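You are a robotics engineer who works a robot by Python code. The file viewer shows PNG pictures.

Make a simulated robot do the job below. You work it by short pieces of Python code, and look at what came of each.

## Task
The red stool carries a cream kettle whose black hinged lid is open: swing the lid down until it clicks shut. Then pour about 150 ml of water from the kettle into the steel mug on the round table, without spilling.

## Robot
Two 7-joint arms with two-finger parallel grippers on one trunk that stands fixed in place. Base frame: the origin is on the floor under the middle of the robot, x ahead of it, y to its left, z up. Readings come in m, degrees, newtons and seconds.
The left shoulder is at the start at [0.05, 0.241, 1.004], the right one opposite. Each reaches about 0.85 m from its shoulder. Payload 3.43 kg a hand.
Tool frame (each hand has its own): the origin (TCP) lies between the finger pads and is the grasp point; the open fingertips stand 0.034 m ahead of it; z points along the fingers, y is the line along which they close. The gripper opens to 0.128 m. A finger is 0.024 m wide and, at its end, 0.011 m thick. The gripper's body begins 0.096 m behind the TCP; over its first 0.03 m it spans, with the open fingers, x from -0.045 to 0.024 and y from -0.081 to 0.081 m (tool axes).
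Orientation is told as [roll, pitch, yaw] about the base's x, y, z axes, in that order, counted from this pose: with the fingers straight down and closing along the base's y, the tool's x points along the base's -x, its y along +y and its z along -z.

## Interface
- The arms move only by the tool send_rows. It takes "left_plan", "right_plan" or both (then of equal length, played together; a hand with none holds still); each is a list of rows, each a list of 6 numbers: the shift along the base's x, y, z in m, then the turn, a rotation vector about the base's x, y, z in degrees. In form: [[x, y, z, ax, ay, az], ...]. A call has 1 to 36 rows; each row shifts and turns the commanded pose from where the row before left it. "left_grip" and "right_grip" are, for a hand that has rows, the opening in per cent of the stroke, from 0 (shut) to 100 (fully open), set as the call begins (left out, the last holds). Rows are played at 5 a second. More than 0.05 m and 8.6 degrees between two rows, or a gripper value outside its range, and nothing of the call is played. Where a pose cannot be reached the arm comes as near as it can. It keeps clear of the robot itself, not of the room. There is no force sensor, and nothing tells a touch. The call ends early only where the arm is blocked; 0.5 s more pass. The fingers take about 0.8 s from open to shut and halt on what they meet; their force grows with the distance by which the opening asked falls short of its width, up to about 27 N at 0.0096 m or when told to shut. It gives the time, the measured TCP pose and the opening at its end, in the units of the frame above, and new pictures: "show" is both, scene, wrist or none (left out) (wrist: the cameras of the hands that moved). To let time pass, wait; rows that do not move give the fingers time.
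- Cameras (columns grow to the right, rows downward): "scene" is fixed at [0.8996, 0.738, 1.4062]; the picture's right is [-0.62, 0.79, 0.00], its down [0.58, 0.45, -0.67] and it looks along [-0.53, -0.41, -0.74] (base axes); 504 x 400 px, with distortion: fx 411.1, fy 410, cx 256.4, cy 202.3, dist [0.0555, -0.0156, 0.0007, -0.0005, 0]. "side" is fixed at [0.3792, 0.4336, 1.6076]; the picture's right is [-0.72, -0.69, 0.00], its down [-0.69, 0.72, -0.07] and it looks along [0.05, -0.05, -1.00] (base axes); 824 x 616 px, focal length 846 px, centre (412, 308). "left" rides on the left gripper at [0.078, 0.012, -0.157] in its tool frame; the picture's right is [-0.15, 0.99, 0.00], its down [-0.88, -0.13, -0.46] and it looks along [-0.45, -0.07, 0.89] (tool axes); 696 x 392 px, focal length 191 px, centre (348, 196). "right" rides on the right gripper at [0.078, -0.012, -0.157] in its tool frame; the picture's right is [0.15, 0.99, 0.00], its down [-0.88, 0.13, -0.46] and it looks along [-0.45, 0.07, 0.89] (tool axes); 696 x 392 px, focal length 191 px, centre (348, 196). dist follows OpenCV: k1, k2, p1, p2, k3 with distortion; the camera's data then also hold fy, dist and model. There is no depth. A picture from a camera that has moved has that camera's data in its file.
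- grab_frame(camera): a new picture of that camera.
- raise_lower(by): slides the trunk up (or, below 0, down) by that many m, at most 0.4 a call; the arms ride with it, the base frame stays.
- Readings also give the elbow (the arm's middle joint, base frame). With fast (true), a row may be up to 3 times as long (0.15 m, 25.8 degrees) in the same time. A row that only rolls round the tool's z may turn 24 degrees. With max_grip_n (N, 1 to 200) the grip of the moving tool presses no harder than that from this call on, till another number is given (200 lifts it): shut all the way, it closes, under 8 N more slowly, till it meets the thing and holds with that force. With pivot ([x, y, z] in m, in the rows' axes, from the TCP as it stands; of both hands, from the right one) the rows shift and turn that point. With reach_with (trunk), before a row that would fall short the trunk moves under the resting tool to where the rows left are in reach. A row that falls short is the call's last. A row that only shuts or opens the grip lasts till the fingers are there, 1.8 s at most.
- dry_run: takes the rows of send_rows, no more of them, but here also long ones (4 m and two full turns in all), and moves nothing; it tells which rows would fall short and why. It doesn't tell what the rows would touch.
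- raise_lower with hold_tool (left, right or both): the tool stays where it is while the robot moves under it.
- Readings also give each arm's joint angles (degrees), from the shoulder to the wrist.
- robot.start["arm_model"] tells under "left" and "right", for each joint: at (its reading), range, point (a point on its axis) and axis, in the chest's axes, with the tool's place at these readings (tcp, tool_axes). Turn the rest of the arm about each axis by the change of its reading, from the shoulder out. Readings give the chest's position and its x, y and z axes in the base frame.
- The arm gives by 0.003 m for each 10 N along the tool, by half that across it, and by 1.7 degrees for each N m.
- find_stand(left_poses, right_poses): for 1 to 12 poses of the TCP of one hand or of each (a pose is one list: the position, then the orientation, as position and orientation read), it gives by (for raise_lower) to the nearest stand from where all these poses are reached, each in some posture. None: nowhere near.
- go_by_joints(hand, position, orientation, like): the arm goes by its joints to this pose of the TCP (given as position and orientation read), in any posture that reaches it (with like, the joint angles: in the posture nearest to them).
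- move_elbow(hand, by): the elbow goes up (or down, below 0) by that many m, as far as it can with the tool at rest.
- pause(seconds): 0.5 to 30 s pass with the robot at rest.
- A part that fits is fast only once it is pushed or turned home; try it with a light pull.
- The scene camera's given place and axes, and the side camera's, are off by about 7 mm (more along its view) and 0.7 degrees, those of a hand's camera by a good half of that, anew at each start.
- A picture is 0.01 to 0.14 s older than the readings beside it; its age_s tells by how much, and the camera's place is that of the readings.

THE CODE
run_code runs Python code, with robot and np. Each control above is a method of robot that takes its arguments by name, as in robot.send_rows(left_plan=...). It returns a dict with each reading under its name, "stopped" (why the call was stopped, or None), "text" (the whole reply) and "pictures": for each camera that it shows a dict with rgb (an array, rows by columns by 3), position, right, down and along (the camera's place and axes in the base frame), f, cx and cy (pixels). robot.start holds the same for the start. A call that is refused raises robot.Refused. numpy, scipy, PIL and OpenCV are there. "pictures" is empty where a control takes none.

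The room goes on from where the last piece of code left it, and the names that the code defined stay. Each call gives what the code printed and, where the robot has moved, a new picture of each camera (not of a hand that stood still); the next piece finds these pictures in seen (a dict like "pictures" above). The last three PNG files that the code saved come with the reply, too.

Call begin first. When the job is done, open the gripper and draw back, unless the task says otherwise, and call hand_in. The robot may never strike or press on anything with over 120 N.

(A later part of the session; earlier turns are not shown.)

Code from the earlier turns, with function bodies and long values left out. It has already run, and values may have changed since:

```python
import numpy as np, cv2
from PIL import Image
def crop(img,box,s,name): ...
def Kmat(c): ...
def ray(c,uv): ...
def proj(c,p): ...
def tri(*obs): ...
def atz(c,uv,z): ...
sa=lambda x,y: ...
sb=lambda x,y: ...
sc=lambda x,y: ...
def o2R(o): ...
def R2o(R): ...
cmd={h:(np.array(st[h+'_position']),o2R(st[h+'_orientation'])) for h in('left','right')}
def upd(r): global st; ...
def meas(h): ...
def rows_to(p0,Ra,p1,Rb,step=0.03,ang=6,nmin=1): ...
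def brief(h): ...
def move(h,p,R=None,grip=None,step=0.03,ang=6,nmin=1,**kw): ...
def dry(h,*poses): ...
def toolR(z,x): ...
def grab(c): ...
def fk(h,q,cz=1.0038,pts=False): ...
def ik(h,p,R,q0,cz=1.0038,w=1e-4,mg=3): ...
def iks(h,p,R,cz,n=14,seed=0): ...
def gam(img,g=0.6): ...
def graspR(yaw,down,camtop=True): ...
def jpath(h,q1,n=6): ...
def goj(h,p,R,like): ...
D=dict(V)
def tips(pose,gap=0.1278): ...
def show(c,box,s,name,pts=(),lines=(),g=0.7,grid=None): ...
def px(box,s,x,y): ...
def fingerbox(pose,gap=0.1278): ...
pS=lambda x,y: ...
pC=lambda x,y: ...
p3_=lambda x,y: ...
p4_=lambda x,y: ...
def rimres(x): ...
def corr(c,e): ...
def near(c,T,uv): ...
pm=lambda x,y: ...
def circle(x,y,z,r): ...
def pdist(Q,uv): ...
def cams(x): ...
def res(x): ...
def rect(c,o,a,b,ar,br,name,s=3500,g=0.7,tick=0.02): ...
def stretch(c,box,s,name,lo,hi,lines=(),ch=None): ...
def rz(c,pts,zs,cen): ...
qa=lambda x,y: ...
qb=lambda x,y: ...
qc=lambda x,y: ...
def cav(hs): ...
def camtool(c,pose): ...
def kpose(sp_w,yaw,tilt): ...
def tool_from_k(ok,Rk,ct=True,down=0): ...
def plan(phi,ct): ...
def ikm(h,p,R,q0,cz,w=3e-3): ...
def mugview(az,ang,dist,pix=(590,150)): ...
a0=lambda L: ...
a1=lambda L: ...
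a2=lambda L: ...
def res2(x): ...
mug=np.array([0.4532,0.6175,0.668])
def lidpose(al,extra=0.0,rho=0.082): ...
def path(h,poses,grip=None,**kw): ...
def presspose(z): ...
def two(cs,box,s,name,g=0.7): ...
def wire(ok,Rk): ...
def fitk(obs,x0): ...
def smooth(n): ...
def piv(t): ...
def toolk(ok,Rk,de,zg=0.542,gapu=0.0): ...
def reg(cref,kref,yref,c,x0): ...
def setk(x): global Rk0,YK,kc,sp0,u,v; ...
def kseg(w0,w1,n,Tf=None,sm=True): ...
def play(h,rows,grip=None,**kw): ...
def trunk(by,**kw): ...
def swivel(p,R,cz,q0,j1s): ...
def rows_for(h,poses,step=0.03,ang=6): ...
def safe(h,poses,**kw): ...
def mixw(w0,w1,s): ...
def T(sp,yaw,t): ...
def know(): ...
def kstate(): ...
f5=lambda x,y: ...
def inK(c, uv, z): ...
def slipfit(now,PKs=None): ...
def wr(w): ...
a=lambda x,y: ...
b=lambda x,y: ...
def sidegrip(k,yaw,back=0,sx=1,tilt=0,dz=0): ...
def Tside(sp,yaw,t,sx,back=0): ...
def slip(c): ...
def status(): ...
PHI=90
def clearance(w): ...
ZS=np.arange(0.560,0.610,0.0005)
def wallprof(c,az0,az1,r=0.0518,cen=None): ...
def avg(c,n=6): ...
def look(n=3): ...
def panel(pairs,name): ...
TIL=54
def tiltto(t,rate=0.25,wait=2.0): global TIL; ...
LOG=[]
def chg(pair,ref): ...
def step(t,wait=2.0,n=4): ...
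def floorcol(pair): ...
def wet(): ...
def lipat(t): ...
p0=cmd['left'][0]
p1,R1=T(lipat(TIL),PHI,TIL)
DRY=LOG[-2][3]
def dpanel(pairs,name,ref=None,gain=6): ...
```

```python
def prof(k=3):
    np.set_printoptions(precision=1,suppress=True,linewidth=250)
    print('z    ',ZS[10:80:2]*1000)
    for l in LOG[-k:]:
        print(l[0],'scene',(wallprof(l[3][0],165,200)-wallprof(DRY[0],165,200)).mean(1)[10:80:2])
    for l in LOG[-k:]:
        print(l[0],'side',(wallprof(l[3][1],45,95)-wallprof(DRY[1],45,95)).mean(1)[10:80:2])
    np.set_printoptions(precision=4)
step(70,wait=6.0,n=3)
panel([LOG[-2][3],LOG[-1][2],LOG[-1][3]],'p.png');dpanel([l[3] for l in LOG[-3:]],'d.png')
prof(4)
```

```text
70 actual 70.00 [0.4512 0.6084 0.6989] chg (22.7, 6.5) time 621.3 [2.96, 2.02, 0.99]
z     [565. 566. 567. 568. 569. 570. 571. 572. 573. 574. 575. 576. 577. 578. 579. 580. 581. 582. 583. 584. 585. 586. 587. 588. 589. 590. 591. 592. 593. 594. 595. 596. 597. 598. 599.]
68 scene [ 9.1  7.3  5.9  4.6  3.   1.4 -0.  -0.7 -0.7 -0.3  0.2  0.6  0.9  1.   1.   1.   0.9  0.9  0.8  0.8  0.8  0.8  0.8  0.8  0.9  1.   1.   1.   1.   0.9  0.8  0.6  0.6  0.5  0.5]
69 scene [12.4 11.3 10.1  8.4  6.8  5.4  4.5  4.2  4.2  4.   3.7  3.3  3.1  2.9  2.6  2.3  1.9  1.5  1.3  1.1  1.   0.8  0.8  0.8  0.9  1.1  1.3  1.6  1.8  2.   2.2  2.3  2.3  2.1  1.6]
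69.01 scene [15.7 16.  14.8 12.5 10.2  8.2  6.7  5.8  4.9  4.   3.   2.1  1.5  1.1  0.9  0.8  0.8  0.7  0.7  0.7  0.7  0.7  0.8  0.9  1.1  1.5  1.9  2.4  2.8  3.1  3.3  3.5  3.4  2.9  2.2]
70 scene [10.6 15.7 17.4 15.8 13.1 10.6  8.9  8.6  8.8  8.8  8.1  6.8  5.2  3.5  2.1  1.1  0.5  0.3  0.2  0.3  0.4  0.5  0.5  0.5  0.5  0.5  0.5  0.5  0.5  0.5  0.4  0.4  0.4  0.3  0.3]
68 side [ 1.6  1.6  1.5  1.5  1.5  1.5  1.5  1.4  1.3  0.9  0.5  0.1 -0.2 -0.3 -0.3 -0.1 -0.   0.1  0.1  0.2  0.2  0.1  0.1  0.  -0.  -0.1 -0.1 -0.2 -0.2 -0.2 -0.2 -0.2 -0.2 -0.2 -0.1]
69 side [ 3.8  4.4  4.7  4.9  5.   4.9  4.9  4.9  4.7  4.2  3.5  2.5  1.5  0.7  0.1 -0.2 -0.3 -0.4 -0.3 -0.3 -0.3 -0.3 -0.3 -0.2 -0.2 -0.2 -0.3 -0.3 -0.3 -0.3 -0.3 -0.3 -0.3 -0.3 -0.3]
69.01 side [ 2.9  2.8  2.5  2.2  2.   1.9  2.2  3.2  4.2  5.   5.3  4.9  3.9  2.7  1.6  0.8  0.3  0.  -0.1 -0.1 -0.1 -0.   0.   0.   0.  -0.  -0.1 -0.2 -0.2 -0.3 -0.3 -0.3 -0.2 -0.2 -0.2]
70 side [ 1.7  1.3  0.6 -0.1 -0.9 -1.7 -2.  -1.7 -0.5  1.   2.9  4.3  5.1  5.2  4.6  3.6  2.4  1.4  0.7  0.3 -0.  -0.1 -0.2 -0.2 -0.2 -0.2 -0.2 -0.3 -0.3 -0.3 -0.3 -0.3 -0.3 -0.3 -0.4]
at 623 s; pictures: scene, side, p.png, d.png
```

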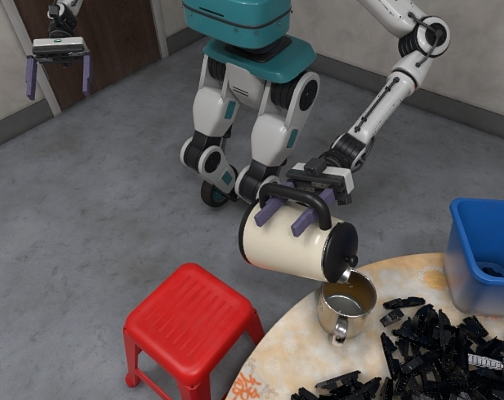

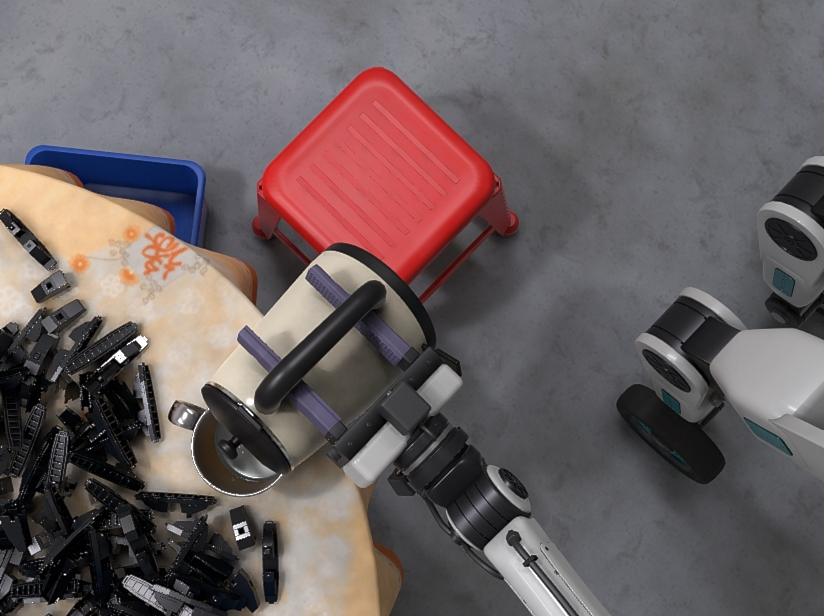

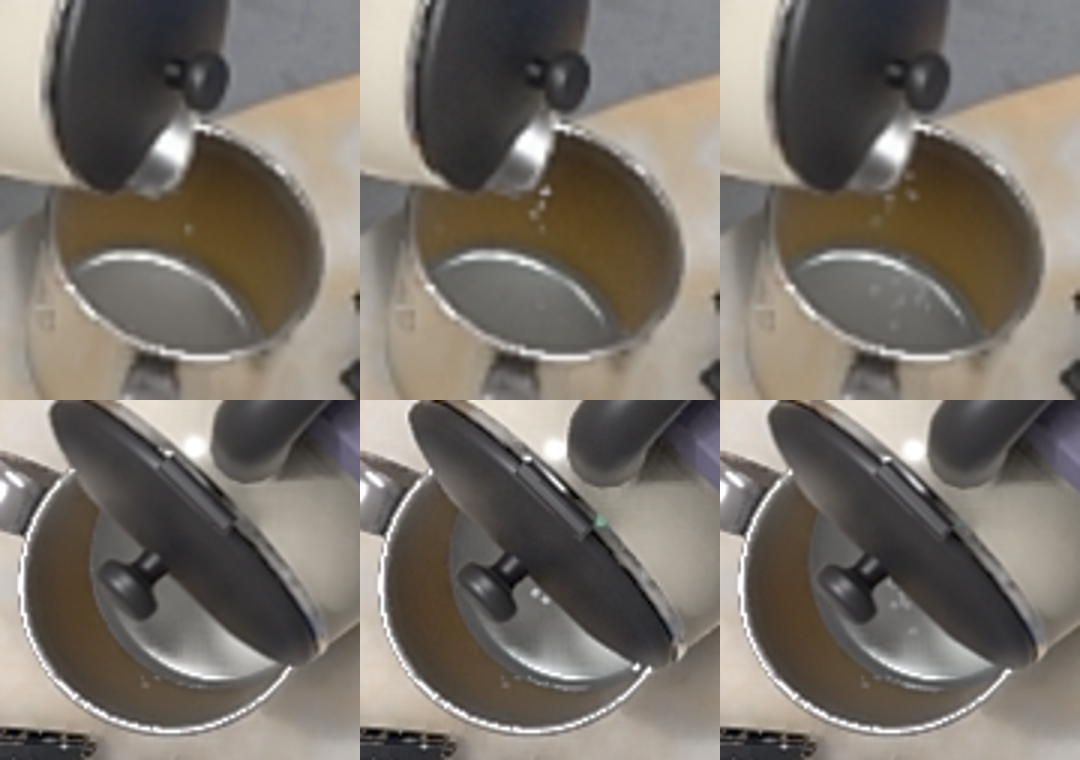

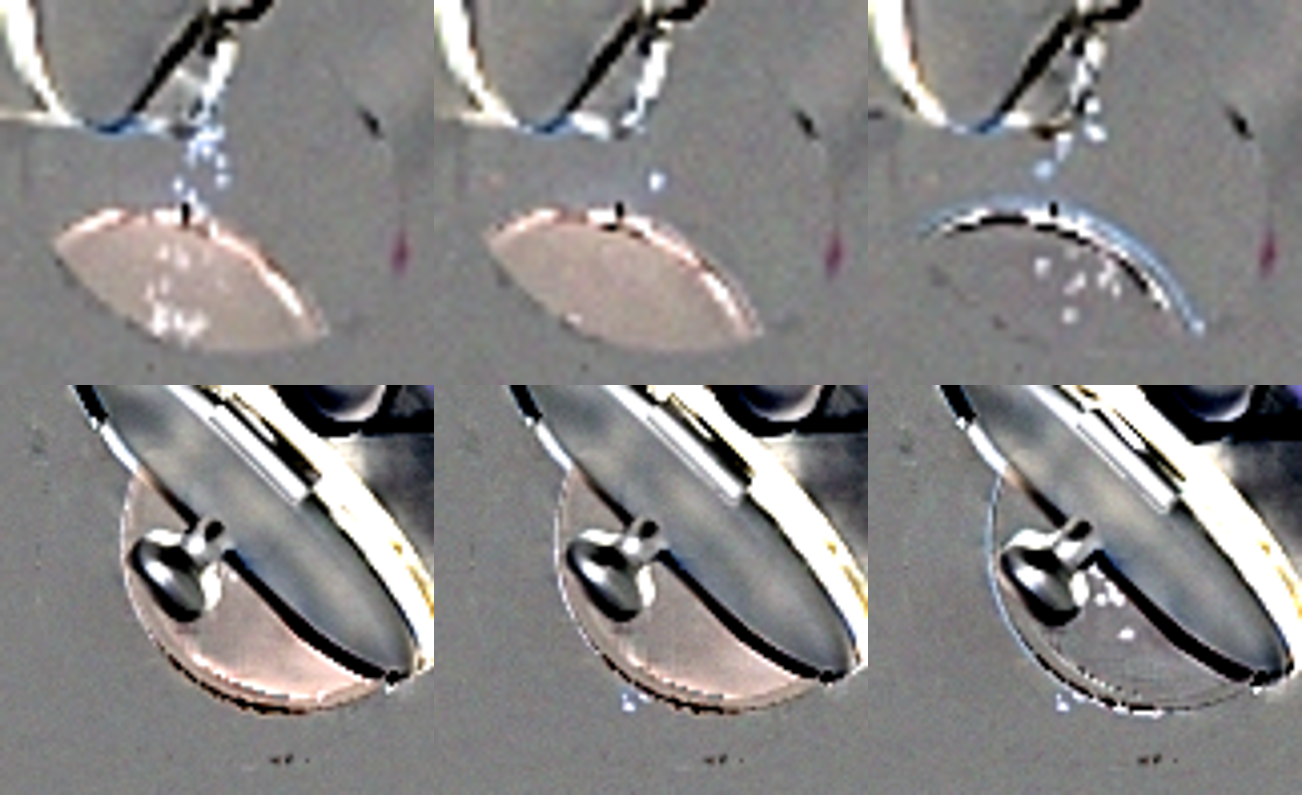

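```python
np.set_printoptions(precision=1,suppress=True,linewidth=250)
sl=slice(0,70,2)
print('z    ',ZS[sl]*1000)
for ch in (0,2):
  print('dry scene',wallprof(DRY[0],150,215)[sl,ch])
  for l in LOG[-4:]:
    print(l[0],'scene',(wallprof(l[3][0],150,215)-wallprof(DRY[0],150,215))[sl,ch])
for ch in (0,2):
  print('dry side',wallprof(DRY[1],20,65)[sl,ch])
  for l in LOG[-4:]:
    print(l[0],'side',(wallprof(l[3][1],20,65)-wallprof(DRY[1],20,65))[sl,ch])
np.set_printoptions(precision=4)
c=grab('left');Image.fromarray(c['rgb']).resize((1392,784),Image.BICUBIC).save('l.png')
```

```text
z     [560. 561. 562. 563. 564. 565. 566. 567. 568. 569. 570. 571. 572. 573. 574. 575. 576. 577. 578. 579. 580. 581. 582. 583. 584. 585. 586. 587. 588. 589. 590. 591. 592. 593. 594.]
dry scene [116.5 132.3 144.6 148.7 143.1 130.6 114.2  97.2  82.   70.2  62.1  56.7  53.8  52.9  52.9  53.4  54.1  55.   55.9  57.   58.3  59.6  60.7  61.7  62.6  63.4  64.   64.5  64.9  65.2  65.3  65.4  65.4  65.3  65.2]
68 scene [23.8 25.  24.7 22.7 19.8 16.8 14.  11.4  8.7  5.8  3.   1.  -0.  -0.3  0.   0.5  1.1  1.5  1.8  1.9  1.6  1.4  1.2  1.   1.   1.   1.   1.   1.   1.   1.   1.1  1.1  1.2  1.2]
69 scene [18.4 19.8 20.8 20.7 20.  18.7 16.9 14.6 12.1  9.4  6.6  4.7  3.7  3.1  2.9  2.7  2.6  2.6  2.7  2.8  2.5  2.1  1.9  1.8  1.8  1.8  1.7  1.5  1.3  1.2  1.2  1.3  1.3  1.4  1.4]
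69.01 scene [12.2 13.8 16.2 18.6 20.4 20.9 20.  17.7 14.7 11.4  8.4  6.3  5.   4.1  3.3  2.7  2.1  1.7  1.5  1.3  1.1  1.   0.9  0.8  0.8  0.8  0.8  0.8  0.8  0.9  1.   1.3  1.5  1.8  1.9]
70 scene [-11.  -12.2  -9.9  -3.8   4.   10.6  14.4  14.9  12.7   9.5   6.2   4.1   3.3   3.1   3.1   2.9   2.3   1.4   0.6  -0.1  -0.7  -0.9  -0.9  -0.7  -0.4  -0.2   0.1   0.3   0.4   0.6   0.7   0.9   1.1   1.2   1.3]
dry scene [116.5 132.3 144.6 148.5 142.4 129.1 111.7  93.5  76.5  62.7  52.4  44.3  38.6  34.8  31.7  29.1  26.9  24.9  23.2  21.9  21.   20.4  19.9  19.6  19.4  19.2  19.1  19.1  19.   18.9  18.8  18.7  18.5  18.4  18.3]
68 scene [17.7 18.7 18.2 16.1 13.2 10.3  7.6  5.1  2.7  0.2 -2.2 -3.8 -4.3 -3.9 -3.1 -2.1 -1.1 -0.2  0.5  0.9  1.   1.   0.9  0.9  0.9  0.9  0.9  0.9  0.9  0.9  1.   1.1  1.2  1.2  1.2]
69 scene [12.3 13.6 14.4 14.4 13.8 12.6 11.   9.1  7.   4.7  2.6  1.2  0.8  0.9  1.2  1.5  1.9  2.4  2.9  3.2  3.2  3.   2.8  2.8  2.7  2.7  2.6  2.3  2.   1.9  1.8  1.8  1.9  1.9  1.9]
69.01 scene [ 6.2  7.7 10.1 12.5 14.4 15.2 14.6 12.7 10.1  7.5  5.1  3.6  2.9  2.6  2.3  2.   1.8  1.7  1.7  1.8  1.7  1.6  1.5  1.5  1.4  1.4  1.4  1.4  1.4  1.5  1.7  1.9  2.2  2.5  2.6]
70 scene [-11.8 -13.  -10.6  -4.4   3.8  10.8  15.1  16.2  14.8  12.4  10.    8.8   8.7   9.    9.4   9.4   8.7   7.6   6.3   5.1   3.8   2.9   2.3   1.8   1.5   1.3   1.3   1.3   1.3   1.3   1.4   1.5   1.7   1.9   2. ]
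dry side [53.8 53.1 52.6 52.5 52.7 53.1 53.7 54.2 54.4 54.2 53.6 52.5 51.3 50.  49.  48.3 48.  48.  48.4 48.9 49.5 50.  50.6 51.1 51.6 52.  52.3 52.5 52.7 52.8 52.8 52.8 52.7 52.7 52.6]
68 side [ 1.9  2.2  2.5  2.6  2.7  2.7  2.7  2.8  2.9  3.2  3.4  3.7  3.8  3.6  3.2  2.7  2.1  1.5  1.1  0.7  0.5  0.3  0.2  0.1  0.1  0.  -0.  -0.1 -0.1 -0.2 -0.2 -0.2 -0.2 -0.2 -0.1]
69 side [ 2.7  3.9  5.1  5.9  6.4  7.   7.4  7.9  8.7  9.6 10.5 11.2 11.6 11.   9.6  7.7  5.7  3.8  2.5  1.8  1.3  1.   0.7  0.4  0.2 -0.  -0.2 -0.3 -0.4 -0.4 -0.5 -0.5 -0.5 -0.5 -0.4]
69.01 side [ 2.1  3.1  4.   4.4  4.6  4.6  4.5  4.4  4.9  5.7  6.9  8.2  9.4  9.6  8.9  7.5  5.7  3.8  2.3  1.3  0.7  0.3 -0.  -0.2 -0.3 -0.4 -0.4 -0.4 -0.4 -0.4 -0.4 -0.4 -0.3 -0.3 -0.3]
70 side [ 1.1  2.1  2.9  3.3  3.2  2.9  2.4  1.9  1.9  2.5  3.5  4.8  6.   6.9  7.1  6.9  6.1  5.1  4.   2.9  2.   1.2  0.7  0.4  0.2  0.2  0.2  0.1  0.1  0.  -0.  -0.  -0.   0.   0.1]
dry side [51.9 51.3 50.8 50.4 50.3 50.3 50.2 50.1 49.3 48.  46.  43.5 40.8 37.8 35.1 32.7 30.7 29.1 27.9 27.  26.3 25.7 25.3 25.  24.9 24.8 24.7 24.6 24.6 24.5 24.5 24.4 24.4 24.3 24.3]
68 side [ 0.6  0.9  1.2  1.4  1.5  1.6  1.7  1.9  2.1  2.5  2.9  3.2  3.5  3.4  3.2  2.7  2.1  1.6  1.1  0.8  0.6  0.4  0.3  0.2  0.1  0.  -0.  -0.1 -0.1 -0.1 -0.1 -0.1 -0.1 -0.1 -0. ]
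69 side [-0.3  0.7  1.8  2.6  3.2  3.8  4.4  5.1  6.2  7.4  8.7  9.8 10.5 10.3  9.2  7.6  5.8  4.2  3.   2.4  2.   1.6  1.3  1.   0.7  0.4  0.2  0.  -0.1 -0.2 -0.2 -0.3 -0.3 -0.3 -0.2]
69.01 side [-0.3  0.6  1.4  1.9  2.1  2.2  2.3  2.4  3.1  4.3  5.9  7.6  9.1  9.7  9.3  8.1  6.5  4.8  3.4  2.4  1.7  1.3  0.9  0.6  0.3  0.1 -0.  -0.1 -0.2 -0.2 -0.2 -0.1 -0.1 -0.1 -0.1]
70 side [-0.5  0.4  1.2  1.7  1.9  1.8  1.6  1.5  2.   3.2  4.8  6.7  8.6  9.9 10.6 10.6 10.1  9.2  8.   6.7  5.6  4.5  3.5  2.8  2.3  1.9  1.6  1.3  1.   0.7  0.5  0.4  0.3  0.3  0.3]
at 625 s; pictures: l.png
```

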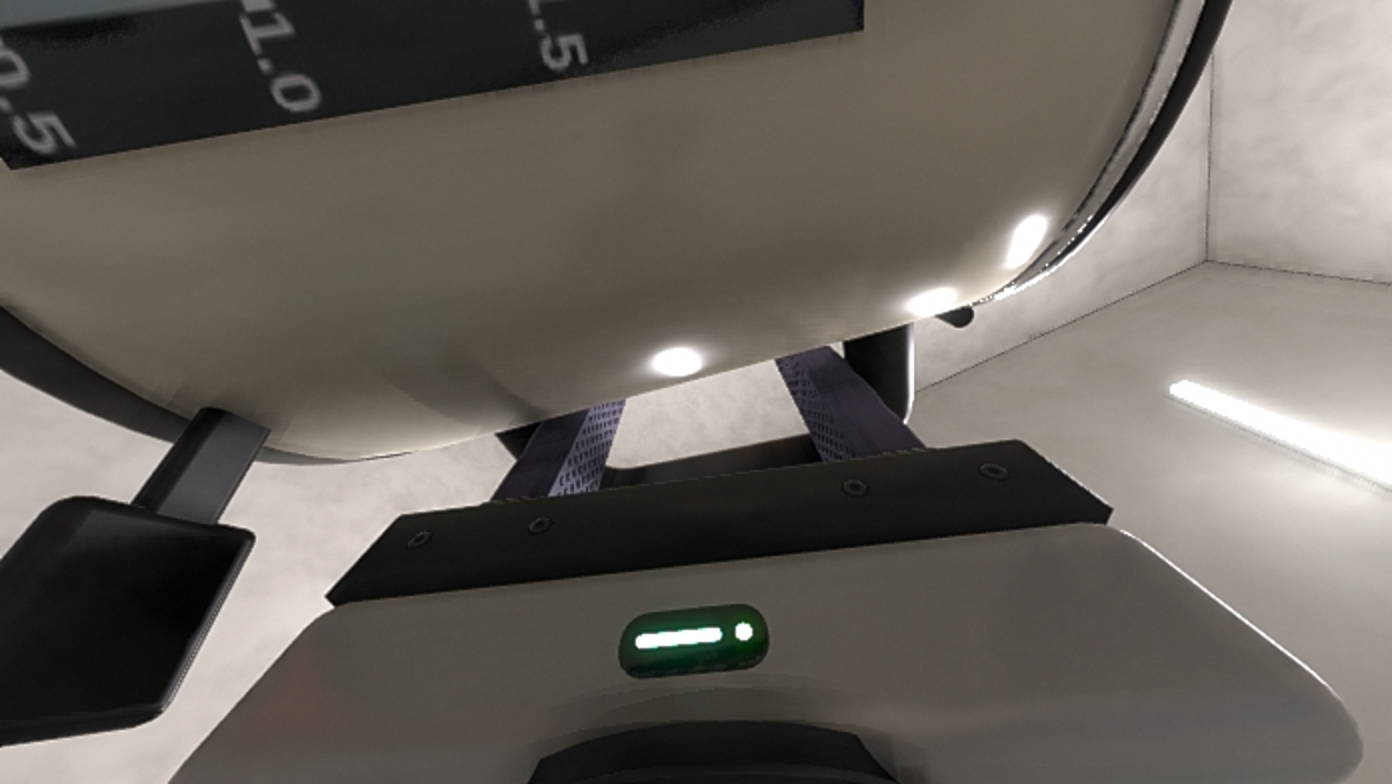

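```python
def iscam(x): return isinstance(x,dict) and 'rgb' in x
for k,v_ in list(globals().items()):
    if k.startswith('_'):continue
    if iscam(v_): print(k,v_['rgb'].shape,np.round(v_['position'],3))
    elif isinstance(v_,dict) and any(iscam(x) for x in v_.values()): print('DICT',k,[(kk,x['rgb'].shape[1],np.round(x['position'],2).tolist()) for kk,x in v_.items() if iscam(x)])
    elif isinstance(v_,(list,tuple)) and len(v_) and any(iscam(x) for x in v_): print('LIST',k,len(v_))
```

```text
DICT seen [('scene', 504, [0.9, 0.74, 1.41]), ('right', 696, [0.36, -0.36, 0.93]), ('left', 696, [0.32, 0.51, 0.76]), ('side', 824, [0.38, 0.43, 1.61])]
DICT P [('scene', 504, [0.9, 0.74, 1.41]), ('right', 696, [0.36, 0.03, 1.17]), ('left', 696, [0.26, 0.36, 1.12]), ('side', 824, [0.38, 0.43, 1.61])]
S (616, 824, 3) [0.379 0.434 1.608]
C (400, 504, 3) [0.9   0.738 1.406]
S0 (616, 824, 3) [0.379 0.434 1.608]
C0 (400, 504, 3) [0.9   0.738 1.406]
DICT D [('l0', 696, [0.26, 0.36, 1.12]), ('r0', 696, [0.36, 0.03, 1.17]), ('l1', 696, [0.25, 0.36, 0.97]), ('r1', 696, [0.36, 0.03, 1.01]), ('r2', 696, [0.5, -0.08, 0.72]), ('r3', 696, [0.53, -0.02, 0.64]), ('s3', 824, [0.38, 0.43, 1.61]), ('c3', 504, [0.9, 0.74, 1.41]), ('r4', 696, [0.53, 0.06, 0.87]), ('s4', 824, [0.38, 0.43, 1.61]), ('c4', 504, [0.9, 0.74, 1.41]), ('m0', 696, [0.39, 0.51, 0.83]), ('cm0', 504, [0.9, 0.74, 1.41]), ('sm0', 824, [0.38, 0.43, 1.61]), ('m1', 696, [0.44, 0.58, 0.87]), ('m2', 696, [0.33, 0.47, 0.84]), ('lid0', 696, [0.52, -0.02, 0.62]), ('s5', 824, [0.38, 0.43, 1.59]), ('c5', 504, [0.91, 0.73, 1.4]), ('g0', 696, [0.33, 0.11, 0.65]), ('s6', 824, [0.38, 0.43, 1.59]), ('g1', 696, [0.39, 0.15, 0.65]), ('s7', 824, [0.38, 0.43, 1.59]), ('r7', 696, [0.54, -0.14, 0.72]), ('g2', 696, [0.39, 0.15, 0.65]), ('r8', 696, [0.54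, -0.14, 0.72]), ('s8', 824, [0.38, 0.43, 1.59]), ('g3', 696, [0.4, 0.15, 0.67]), ('r9', 696, [0.54, -0.14, 0.72]), ('hs', 824, [0.38, 0.43, 1.59]), ('hc', 504, [0.91, 0.73, 1.4]), ('hr', 696, [0.54, -0.14, 0.72]), ('hl', 696, [0.39, 0.15, 0.73]), ('hs2', 824, [0.38, 0.43, 1.59]), ('hr2', 696, [0.54, -0.14, 0.72]), ('s10', 824, [0.38, 0.43, 1.59]), ('l10', 696, [0.32, 0.09, 0.65]), ('r10', 696, [0.53, -0.14, 0.72]), ('l11', 696, [0.45, 0.19, 0.69]), ('r11', 696, [0.52, -0.14, 0.79]), ('l12', 696, [0.46, 0.2, 0.69]), ('h0', 696, [0.46, 0.2, 0.69]), ('pc', 504, [0.91, 0.73, 1.4]), ('l13', 696, [0.46, 0.2, 0.62]), ('r13', 696, [0.53, -0.14, 0.73]), ('h1', 696, [0.47, 0.2, 0.62]), ('ks', 824, [0.38, 0.43, 1.59]), ('kc', 504, [0.91, 0.73, 1.4]), ('s20', 824, [0.38, 0.43, 1.59]), ('l20', 696, [0.37, 0.45, 0.52]), ('l21', 696, [0.42, 0.41, 0.52]), ('s21', 824, [0.38, 0.43, 1.59]), ('l22', 696, [0.48, 0.36, 0.52]), ('h4', 696, [0.49, 0.36, 0.52]), ('ps', 824, [0.38, 0.43, 1.59])]
c (392, 696, 3) [0.321 0.514 0.756]
DICT base [('S', 824, [0.38, 0.43, 1.61]), ('C', 504, [0.9, 0.74, 1.41]), ('r2', 696, [0.5, -0.08, 0.72]), ('r3', 696, [0.53, -0.02, 0.64]), ('r4', 696, [0.53, 0.06, 0.87])]
DICT CS [('S', 824, [0.38, 0.43, 1.59]), ('C', 504, [0.91, 0.73, 1.4]), ('r2', 696, [0.49, -0.08, 0.72]), ('r3', 696, [0.53, -0.02, 0.64]), ('r4', 696, [0.53, 0.06, 0.87])]
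LIST ims 5
before (392, 696, 3) [ 0.522 -0.016  0.62 ]
pressed (392, 696, 3) [ 0.521 -0.016  0.62 ]
after (392, 696, 3) [ 0.522 -0.016  0.62 ]
LIST LS 3
LIST RS 3
c1 (392, 696, 3) [0.475 0.555 0.952]
c2 (392, 696, 3) [ 0.535 -0.14   0.72 ]
LIST KREF 3
l1 (392, 696, 3) [0.505 0.392 0.948]
l2 (392, 696, 3) [0.511 0.305 0.932]
l3 (392, 696, 3) [0.478 0.202 0.898]
l4 (392, 696, 3) [0.479 0.557 0.951]
c0 (392, 696, 3) [0.474 0.203 0.62 ]
l0 (392, 696, 3) [0.483 0.208 0.689]
LIST REF 2
LIST DRY 2
at 625 s; pictures: none, as the robot has not moved
```

```python
ims_=[D['l20'],D['l21'],D['l22'],D['h4']]
a=np.vstack([np.hstack([gam(ims_[0]['rgb'],0.7),gam(ims_[1]['rgb'],0.7)]),np.hstack([gam(ims_[2]['rgb'],0.7),gam(ims_[3]['rgb'],0.7)])])
Image.fromarray(a).save('a.png')
Image.fromarray(np.vstack([gam(D['h4']['rgb'],0.6)[:110,:460],gam(c['rgb'],0.6)[:110,:460]])).resize((1380,660),Image.BICUBIC).save('b.png')
```

```text
at 625 s; pictures: a.png, b.png
```

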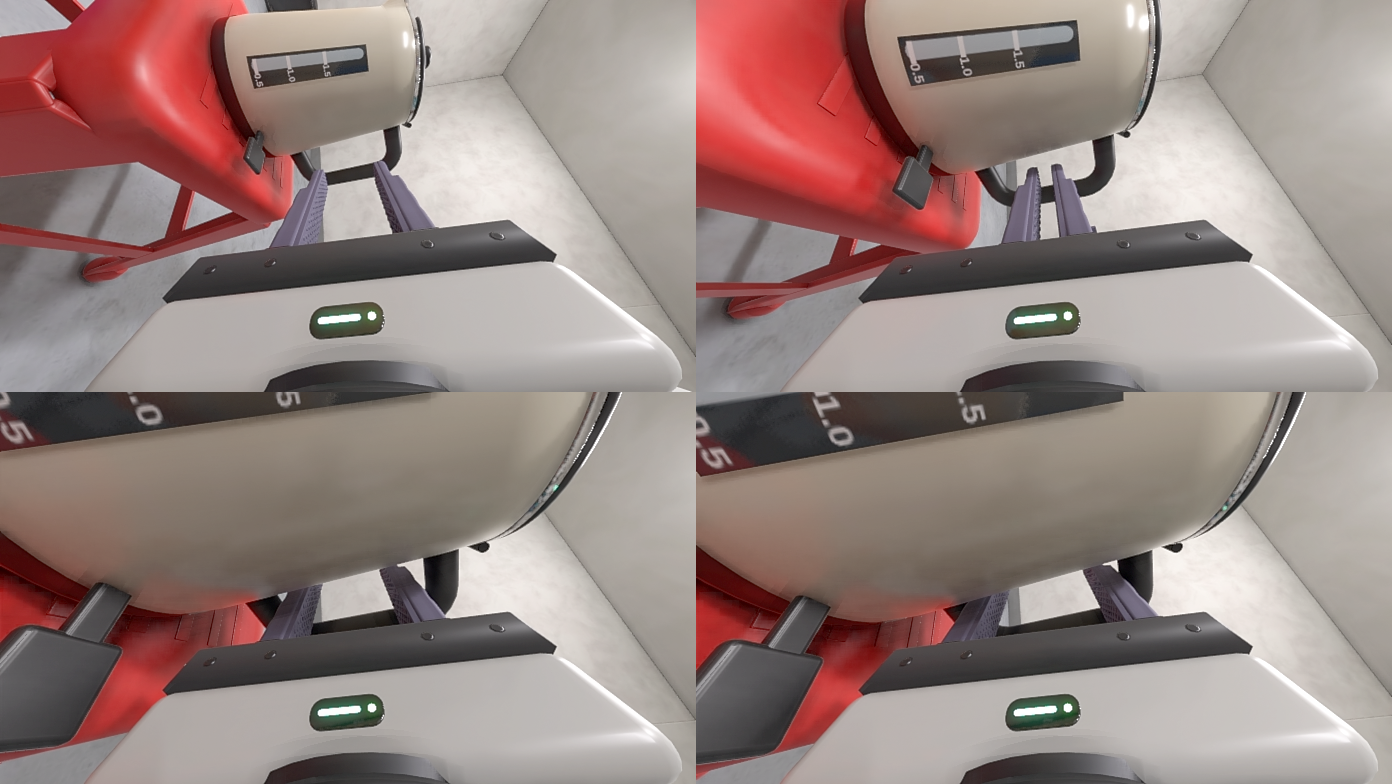

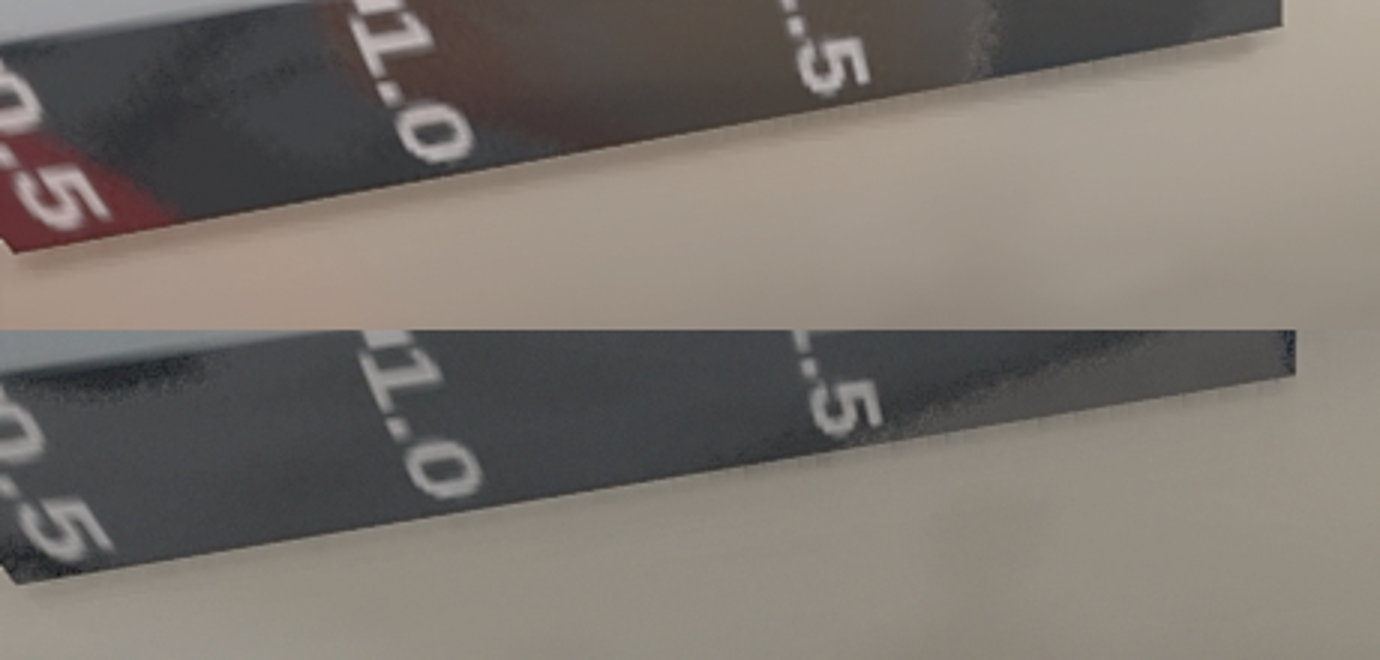

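```python
def prof2(L):
    np.set_printoptions(precision=1,suppress=True,linewidth=250)
    sl=slice(8,76,2)
    print('z    ',ZS[sl]*1000)
    for l in L: print(l[0],'scene',(wallprof(l[3][0],150,215)-wallprof(DRY[0],150,215))[sl,2])
    for l in L: print(l[0],'side',(wallprof(l[3][1],20,65)-wallprof(DRY[1],20,65))[sl,2])
    np.set_printoptions(precision=4)
step(70.01,wait=8.0,n=4)
panel([LOG[-2][3],LOG[-1][2],LOG[-1][3]],'p.png');dpanel([l[3] for l in LOG[-3:]],'d.png')
prof2(LOG[-3:])
```

```text
70.01 actual 70.40 [0.4514 0.6096 0.6972] chg (8.8, 3.6) time 638.6 [3.41, 2.01, 0.97]
z     [564. 565. 566. 567. 568. 569. 570. 571. 572. 573. 574. 575. 576. 577. 578. 579. 580. 581. 582. 583. 584. 585. 586. 587. 588. 589. 590. 591. 592. 593. 594. 595. 596. 597.]
69.01 scene [14.4 15.2 14.6 12.7 10.1  7.5  5.1  3.6  2.9  2.6  2.3  2.   1.8  1.7  1.7  1.8  1.7  1.6  1.5  1.5  1.4  1.4  1.4  1.4  1.4  1.5  1.7  1.9  2.2  2.5  2.6  2.8  2.8  2.7]
70 scene [ 3.8 10.8 15.1 16.2 14.8 12.4 10.   8.8  8.7  9.   9.4  9.4  8.7  7.6  6.3  5.1  3.8  2.9  2.3  1.8  1.5  1.3  1.3  1.3  1.3  1.3  1.4  1.5  1.7  1.9  2.   1.9  1.8  1.6]
70.01 scene [ 2.  12.9 20.5 23.5 22.1 18.8 15.  12.4 11.4 11.6 12.4 13.1 13.3 12.6 11.4  9.7  7.8  6.2  4.9  4.   3.2  2.6  2.2  1.9  1.9  2.   2.3  2.6  3.   3.2  3.3  3.2  3.1  3. ]
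69.01 side [ 2.1  2.2  2.3  2.4  3.1  4.3  5.9  7.6  9.1  9.7  9.3  8.1  6.5  4.8  3.4  2.4  1.7  1.3  0.9  0.6  0.3  0.1 -0.  -0.1 -0.2 -0.2 -0.2 -0.1 -0.1 -0.1 -0.1 -0.1 -0.2 -0.2]
70 side [ 1.9  1.8  1.6  1.5  2.   3.2  4.8  6.7  8.6  9.9 10.6 10.6 10.1  9.2  8.   6.7  5.6  4.5  3.5  2.8  2.3  1.9  1.6  1.3  1.   0.7  0.5  0.4  0.3  0.3  0.3  0.3  0.3  0.2]
70.01 side [ 2.3  2.3  2.3  2.3  2.9  4.1  5.8  7.7  9.7 11.3 12.3 12.8 12.8 12.4 11.3  9.8  8.2  6.6  5.1  4.   3.3  2.8  2.3  1.9  1.6  1.3  1.   0.8  0.6  0.4  0.3  0.3  0.2  0.1]
at 641 s; pictures: scene, side, p.png, d.png
```

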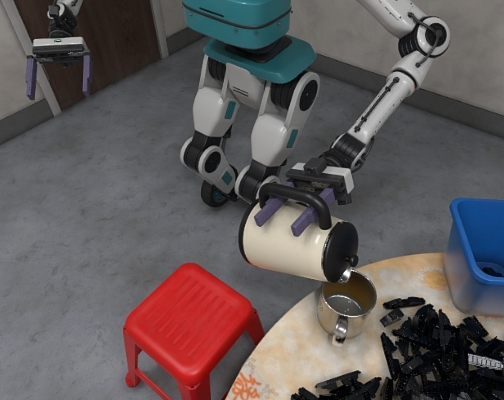

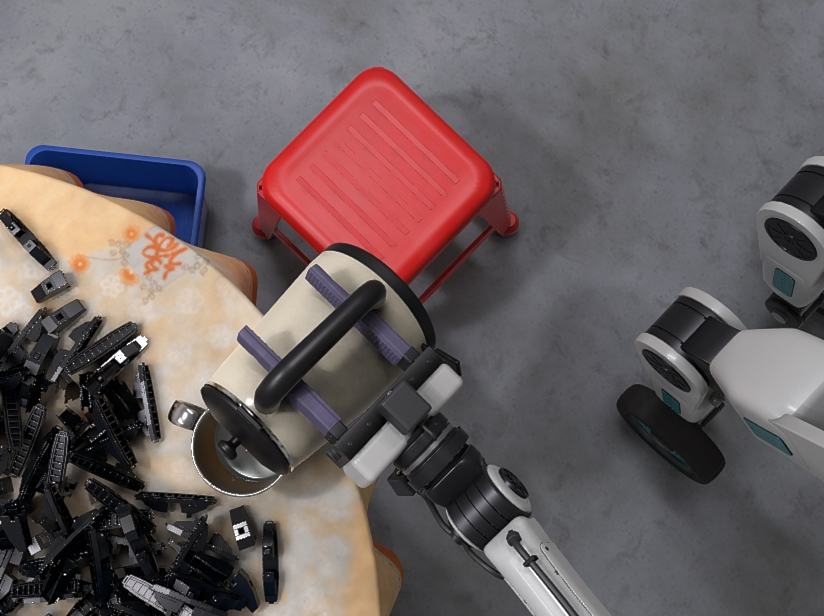

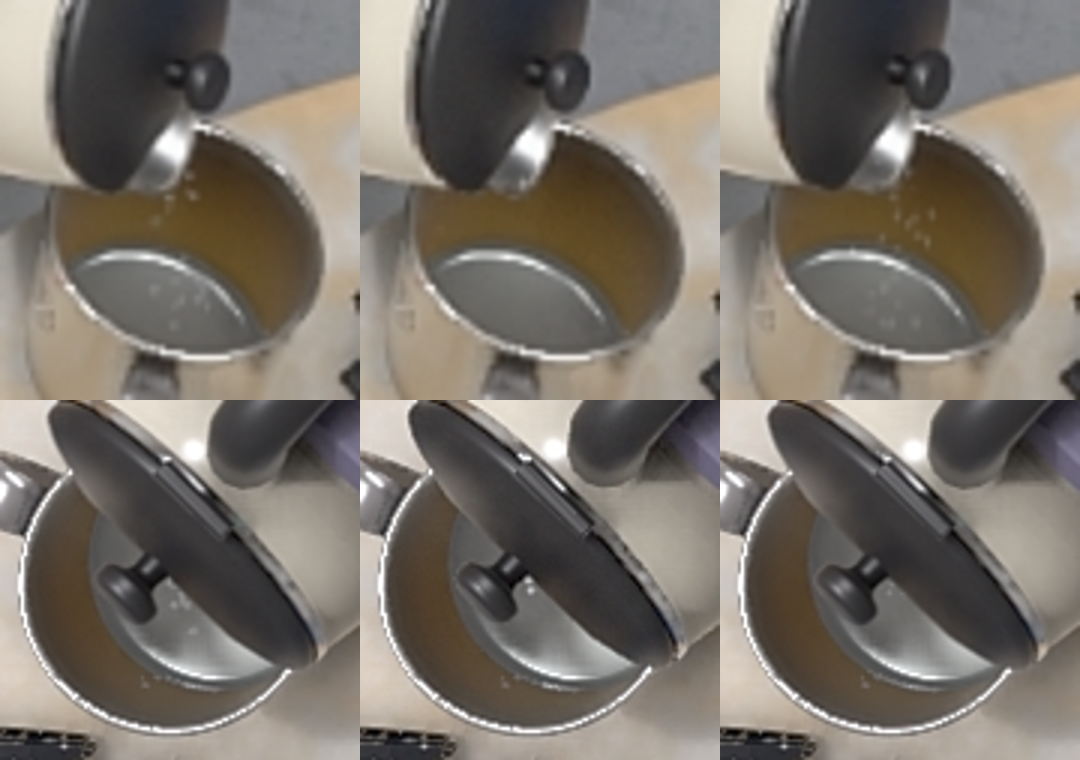

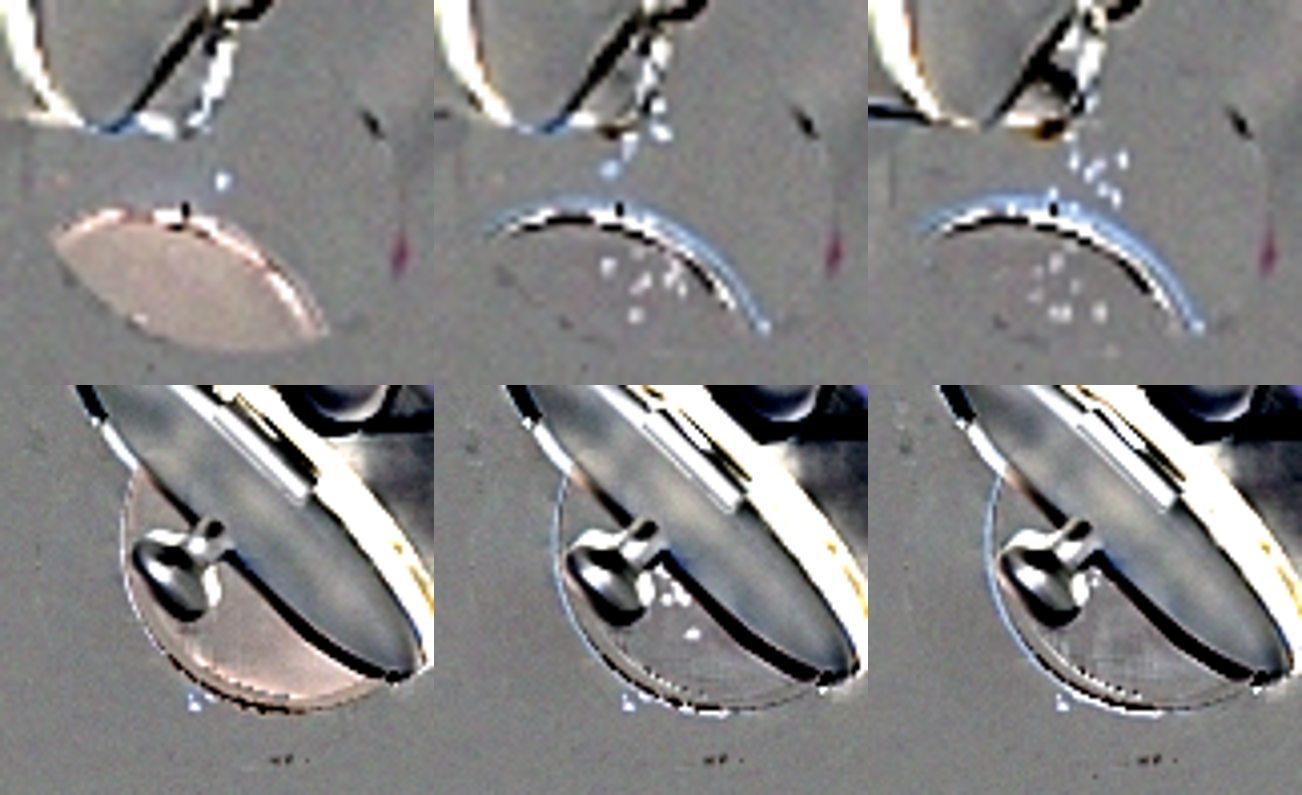

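```python
def edge(pair):
    out=[]
    for c_,d_,az in((pair[0],DRY[0],(150,215)),(pair[1],DRY[1],(20,65))):
        b=(wallprof(c_,*az)-wallprof(d_,*az))[:,2]
        m=(ZS>=0.5735)&(ZS<=0.595);i=np.where(m)[0];g=np.gradient(b)
        j=i[np.argmin(g[i])];w=np.clip(-g[j-7:j+8],0,None)**2
        out.append(round(float((ZS[j-7:j+8]*w).sum()/w.sum()*1000),1))
    return out
step(70.6,wait=8.0,n=4)
panel([LOG[-2][3],LOG[-1][2],LOG[-1][3]],'p.png');dpanel([l[3] for l in LOG[-3:]],'d.png')
prof2(LOG[-3:])
print([(l[0],round(l[1],2),edge(l[2]),edge(l[3])) for l in LOG[-4:]])
```

```text
70.6 actual 70.90 [0.4506 0.6079 0.6973] chg (9.3, 2.3) time 654.2 [3.82, 2.09, 0.98]
z     [564. 565. 566. 567. 568. 569. 570. 571. 572. 573. 574. 575. 576. 577. 578. 579. 580. 581. 582. 583. 584. 585. 586. 587. 588. 589. 590. 591. 592. 593. 594. 595. 596. 597.]
70 scene [ 3.8 10.8 15.1 16.2 14.8 12.4 10.   8.8  8.7  9.   9.4  9.4  8.7  7.6  6.3  5.1  3.8  2.9  2.3  1.8  1.5  1.3  1.3  1.3  1.3  1.3  1.4  1.5  1.7  1.9  2.   1.9  1.8  1.6]
70.01 scene [ 2.  12.9 20.5 23.5 22.1 18.8 15.  12.4 11.4 11.6 12.4 13.1 13.3 12.6 11.4  9.7  7.8  6.2  4.9  4.   3.2  2.6  2.2  1.9  1.9  2.   2.3  2.6  3.   3.2  3.3  3.2  3.1  3. ]
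70.6 scene [ 0.6 14.5 24.8 29.9 28.8 25.2 20.8 17.6 16.3 16.5 17.5 18.4 18.8 18.3 16.8 14.6 12.1  9.8  7.9  6.3  5.1  4.2  3.7  3.5  3.4  3.4  3.5  3.7  4.   4.2  4.3  4.1  3.7  3.2]
70 side [ 1.9  1.8  1.6  1.5  2.   3.2  4.8  6.7  8.6  9.9 10.6 10.6 10.1  9.2  8.   6.7  5.6  4.5  3.5  2.8  2.3  1.9  1.6  1.3  1.   0.7  0.5  0.4  0.3  0.3  0.3  0.3  0.3  0.2]
70.01 side [ 2.3  2.3  2.3  2.3  2.9  4.1  5.8  7.7  9.7 11.3 12.3 12.8 12.8 12.4 11.3  9.8  8.2  6.6  5.1  4.   3.3  2.8  2.3  1.9  1.6  1.3  1.   0.8  0.6  0.4  0.3  0.3  0.2  0.1]
70.6 side [ 1.3  1.6  1.8  2.3  3.3  4.9  6.8  9.  11.2 13.1 14.4 15.1 15.2 14.8 13.5 11.7  9.8  8.   6.3  5.   4.1  3.4  2.8  2.3  1.8  1.5  1.1  0.9  0.7  0.6  0.5  0.4  0.3  0.2]
[(69.01, np.float64(69.1), [581.3, 575.6], [571.2, 576.5]), (70, np.float64(70.0), [577.6, 577.9], [578.5, 578.7]), (70.01, np.float64(70.4), [579.1, 579.8], [579.6, 580.0]), (70.6, np.float64(70.9), [579.4, 579.9], [580.0, 580.0])]
at 657 s; pictures: scene, side, p.png, d.png
```

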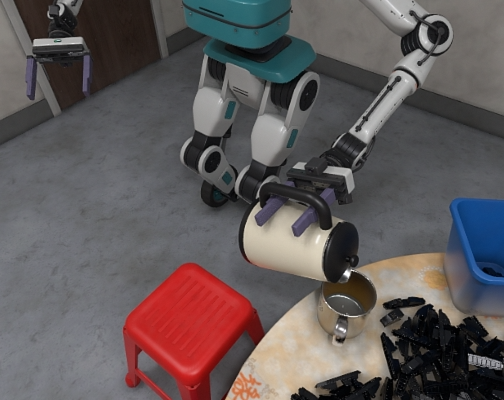

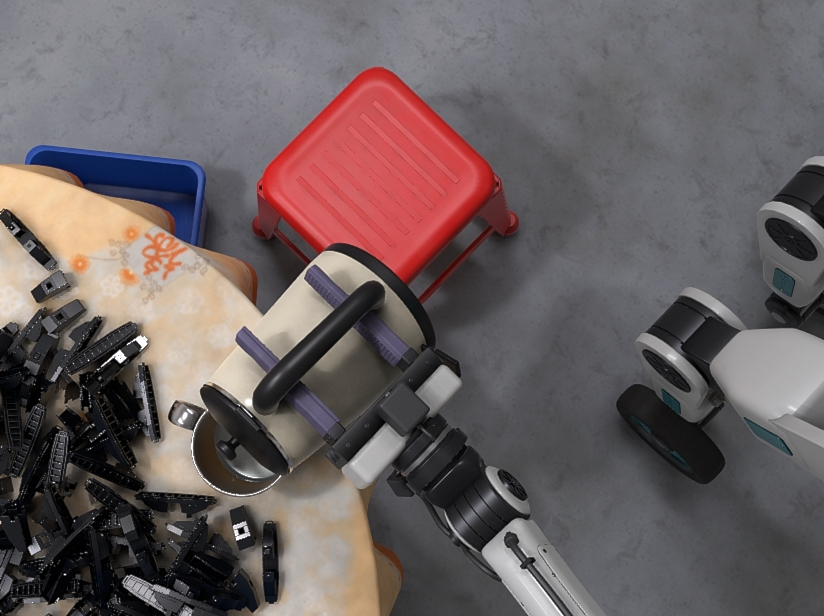

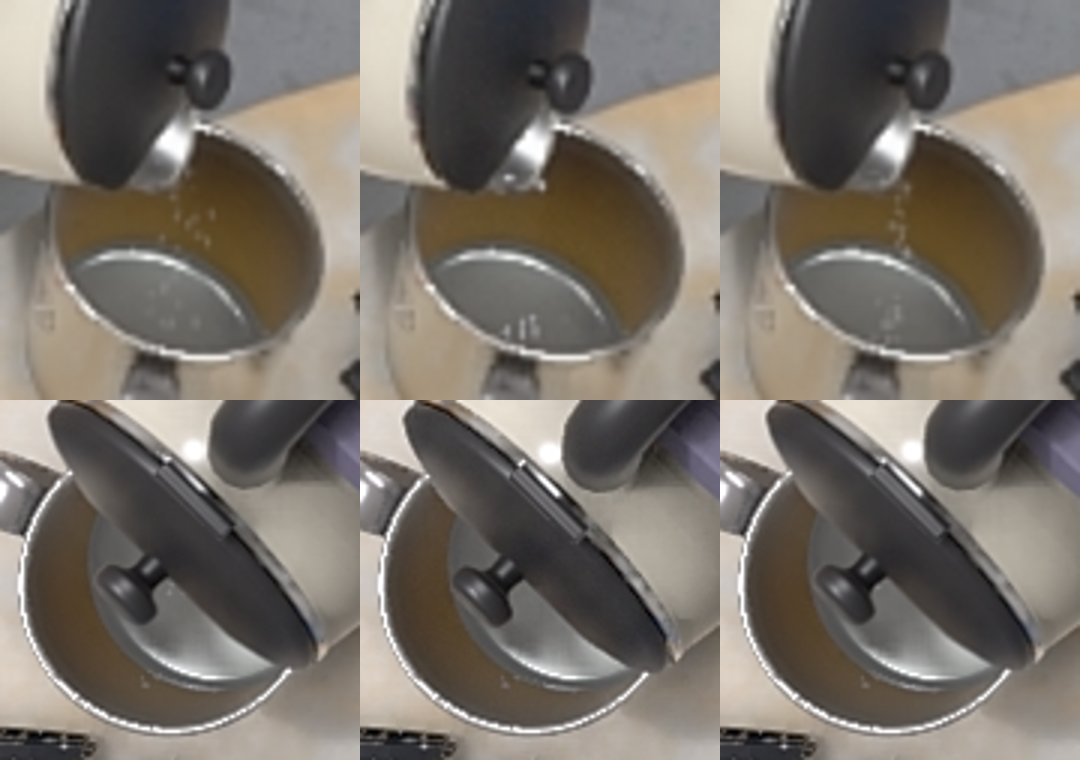

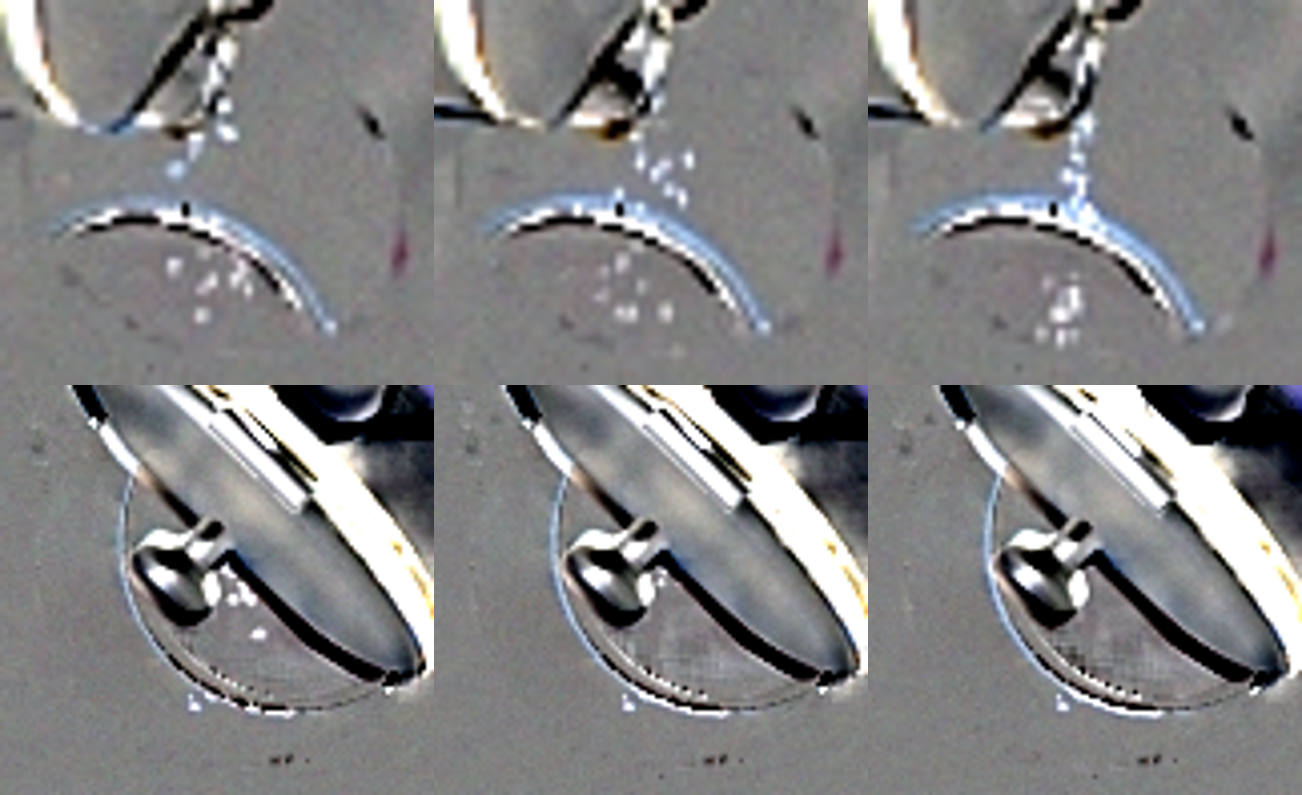

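```python
step(71.3,wait=8.0,n=4)
panel([LOG[-2][3],LOG[-1][2],LOG[-1][3]],'p.png');dpanel([l[3] for l in LOG[-3:]],'d.png',gain=4)
prof2(LOG[-4:])
print([(l[0],round(l[1],2),edge(l[2]),edge(l[3])) for l in LOG[-4:]])
```

```text
71.3 actual 71.60 [0.4514 0.6094 0.6975] chg (11.7, 4.8) time 672.4 [4.42, 1.99, 0.97]
z     [564. 565. 566. 567. 568. 569. 570. 571. 572. 573. 574. 575. 576. 577. 578. 579. 580. 581. 582. 583. 584. 585. 586. 587. 588. 589. 590. 591. 592. 593. 594. 595. 596. 597.]
70 scene [ 3.8 10.8 15.1 16.2 14.8 12.4 10.   8.8  8.7  9.   9.4  9.4  8.7  7.6  6.3  5.1  3.8  2.9  2.3  1.8  1.5  1.3  1.3  1.3  1.3  1.3  1.4  1.5  1.7  1.9  2.   1.9  1.8  1.6]
70.01 scene [ 2.  12.9 20.5 23.5 22.1 18.8 15.  12.4 11.4 11.6 12.4 13.1 13.3 12.6 11.4  9.7  7.8  6.2  4.9  4.   3.2  2.6  2.2  1.9  1.9  2.   2.3  2.6  3.   3.2  3.3  3.2  3.1  3. ]
70.6 scene [ 0.6 14.5 24.8 29.9 28.8 25.2 20.8 17.6 16.3 16.5 17.5 18.4 18.8 18.3 16.8 14.6 12.1  9.8  7.9  6.3  5.1  4.2  3.7  3.5  3.4  3.4  3.5  3.7  4.   4.2  4.3  4.1  3.7  3.2]
71.3 scene [-3.  17.8 34.5 44.2 44.3 39.3 32.  25.3 20.6 18.2 17.7 18.2 18.9 19.5 19.3 18.4 16.7 14.7 12.6 10.7  9.2  8.1  7.4  6.9  6.3  5.7  5.1  4.7  4.3  4.   3.8  3.7  3.5  3.3]
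70 side [ 1.9  1.8  1.6  1.5  2.   3.2  4.8  6.7  8.6  9.9 10.6 10.6 10.1  9.2  8.   6.7  5.6  4.5  3.5  2.8  2.3  1.9  1.6  1.3  1.   0.7  0.5  0.4  0.3  0.3  0.3  0.3  0.3  0.2]
70.01 side [ 2.3  2.3  2.3  2.3  2.9  4.1  5.8  7.7  9.7 11.3 12.3 12.8 12.8 12.4 11.3  9.8  8.2  6.6  5.1  4.   3.3  2.8  2.3  1.9  1.6  1.3  1.   0.8  0.6  0.4  0.3  0.3  0.2  0.1]
70.6 side [ 1.3  1.6  1.8  2.3  3.3  4.9  6.8  9.  11.2 13.1 14.4 15.1 15.2 14.8 13.5 11.7  9.8  8.   6.3  5.   4.1  3.4  2.8  2.3  1.8  1.5  1.1  0.9  0.7  0.6  0.5  0.4  0.3  0.2]
71.3 side [ 0.1  0.5  1.   1.7  3.1  5.   7.3  9.8 12.4 14.6 16.3 17.5 18.1 18.2 17.4 16.  14.1 12.   9.9  8.   6.5  5.3  4.3  3.5  2.8  2.3  1.9  1.6  1.3  1.1  0.9  0.7  0.5  0.3]
[(70, np.float64(70.0), [577.6, 577.9], [578.5, 578.7]), (70.01, np.float64(70.4), [579.1, 579.8], [579.6, 580.0]), (70.6, np.float64(70.9), [579.4, 579.9], [580.0, 580.0]), (71.3, np.float64(71.6), [581.4, 581.1], [581.5, 581.3])]
at 676 s; pictures: scene, side, p.png, d.png
```

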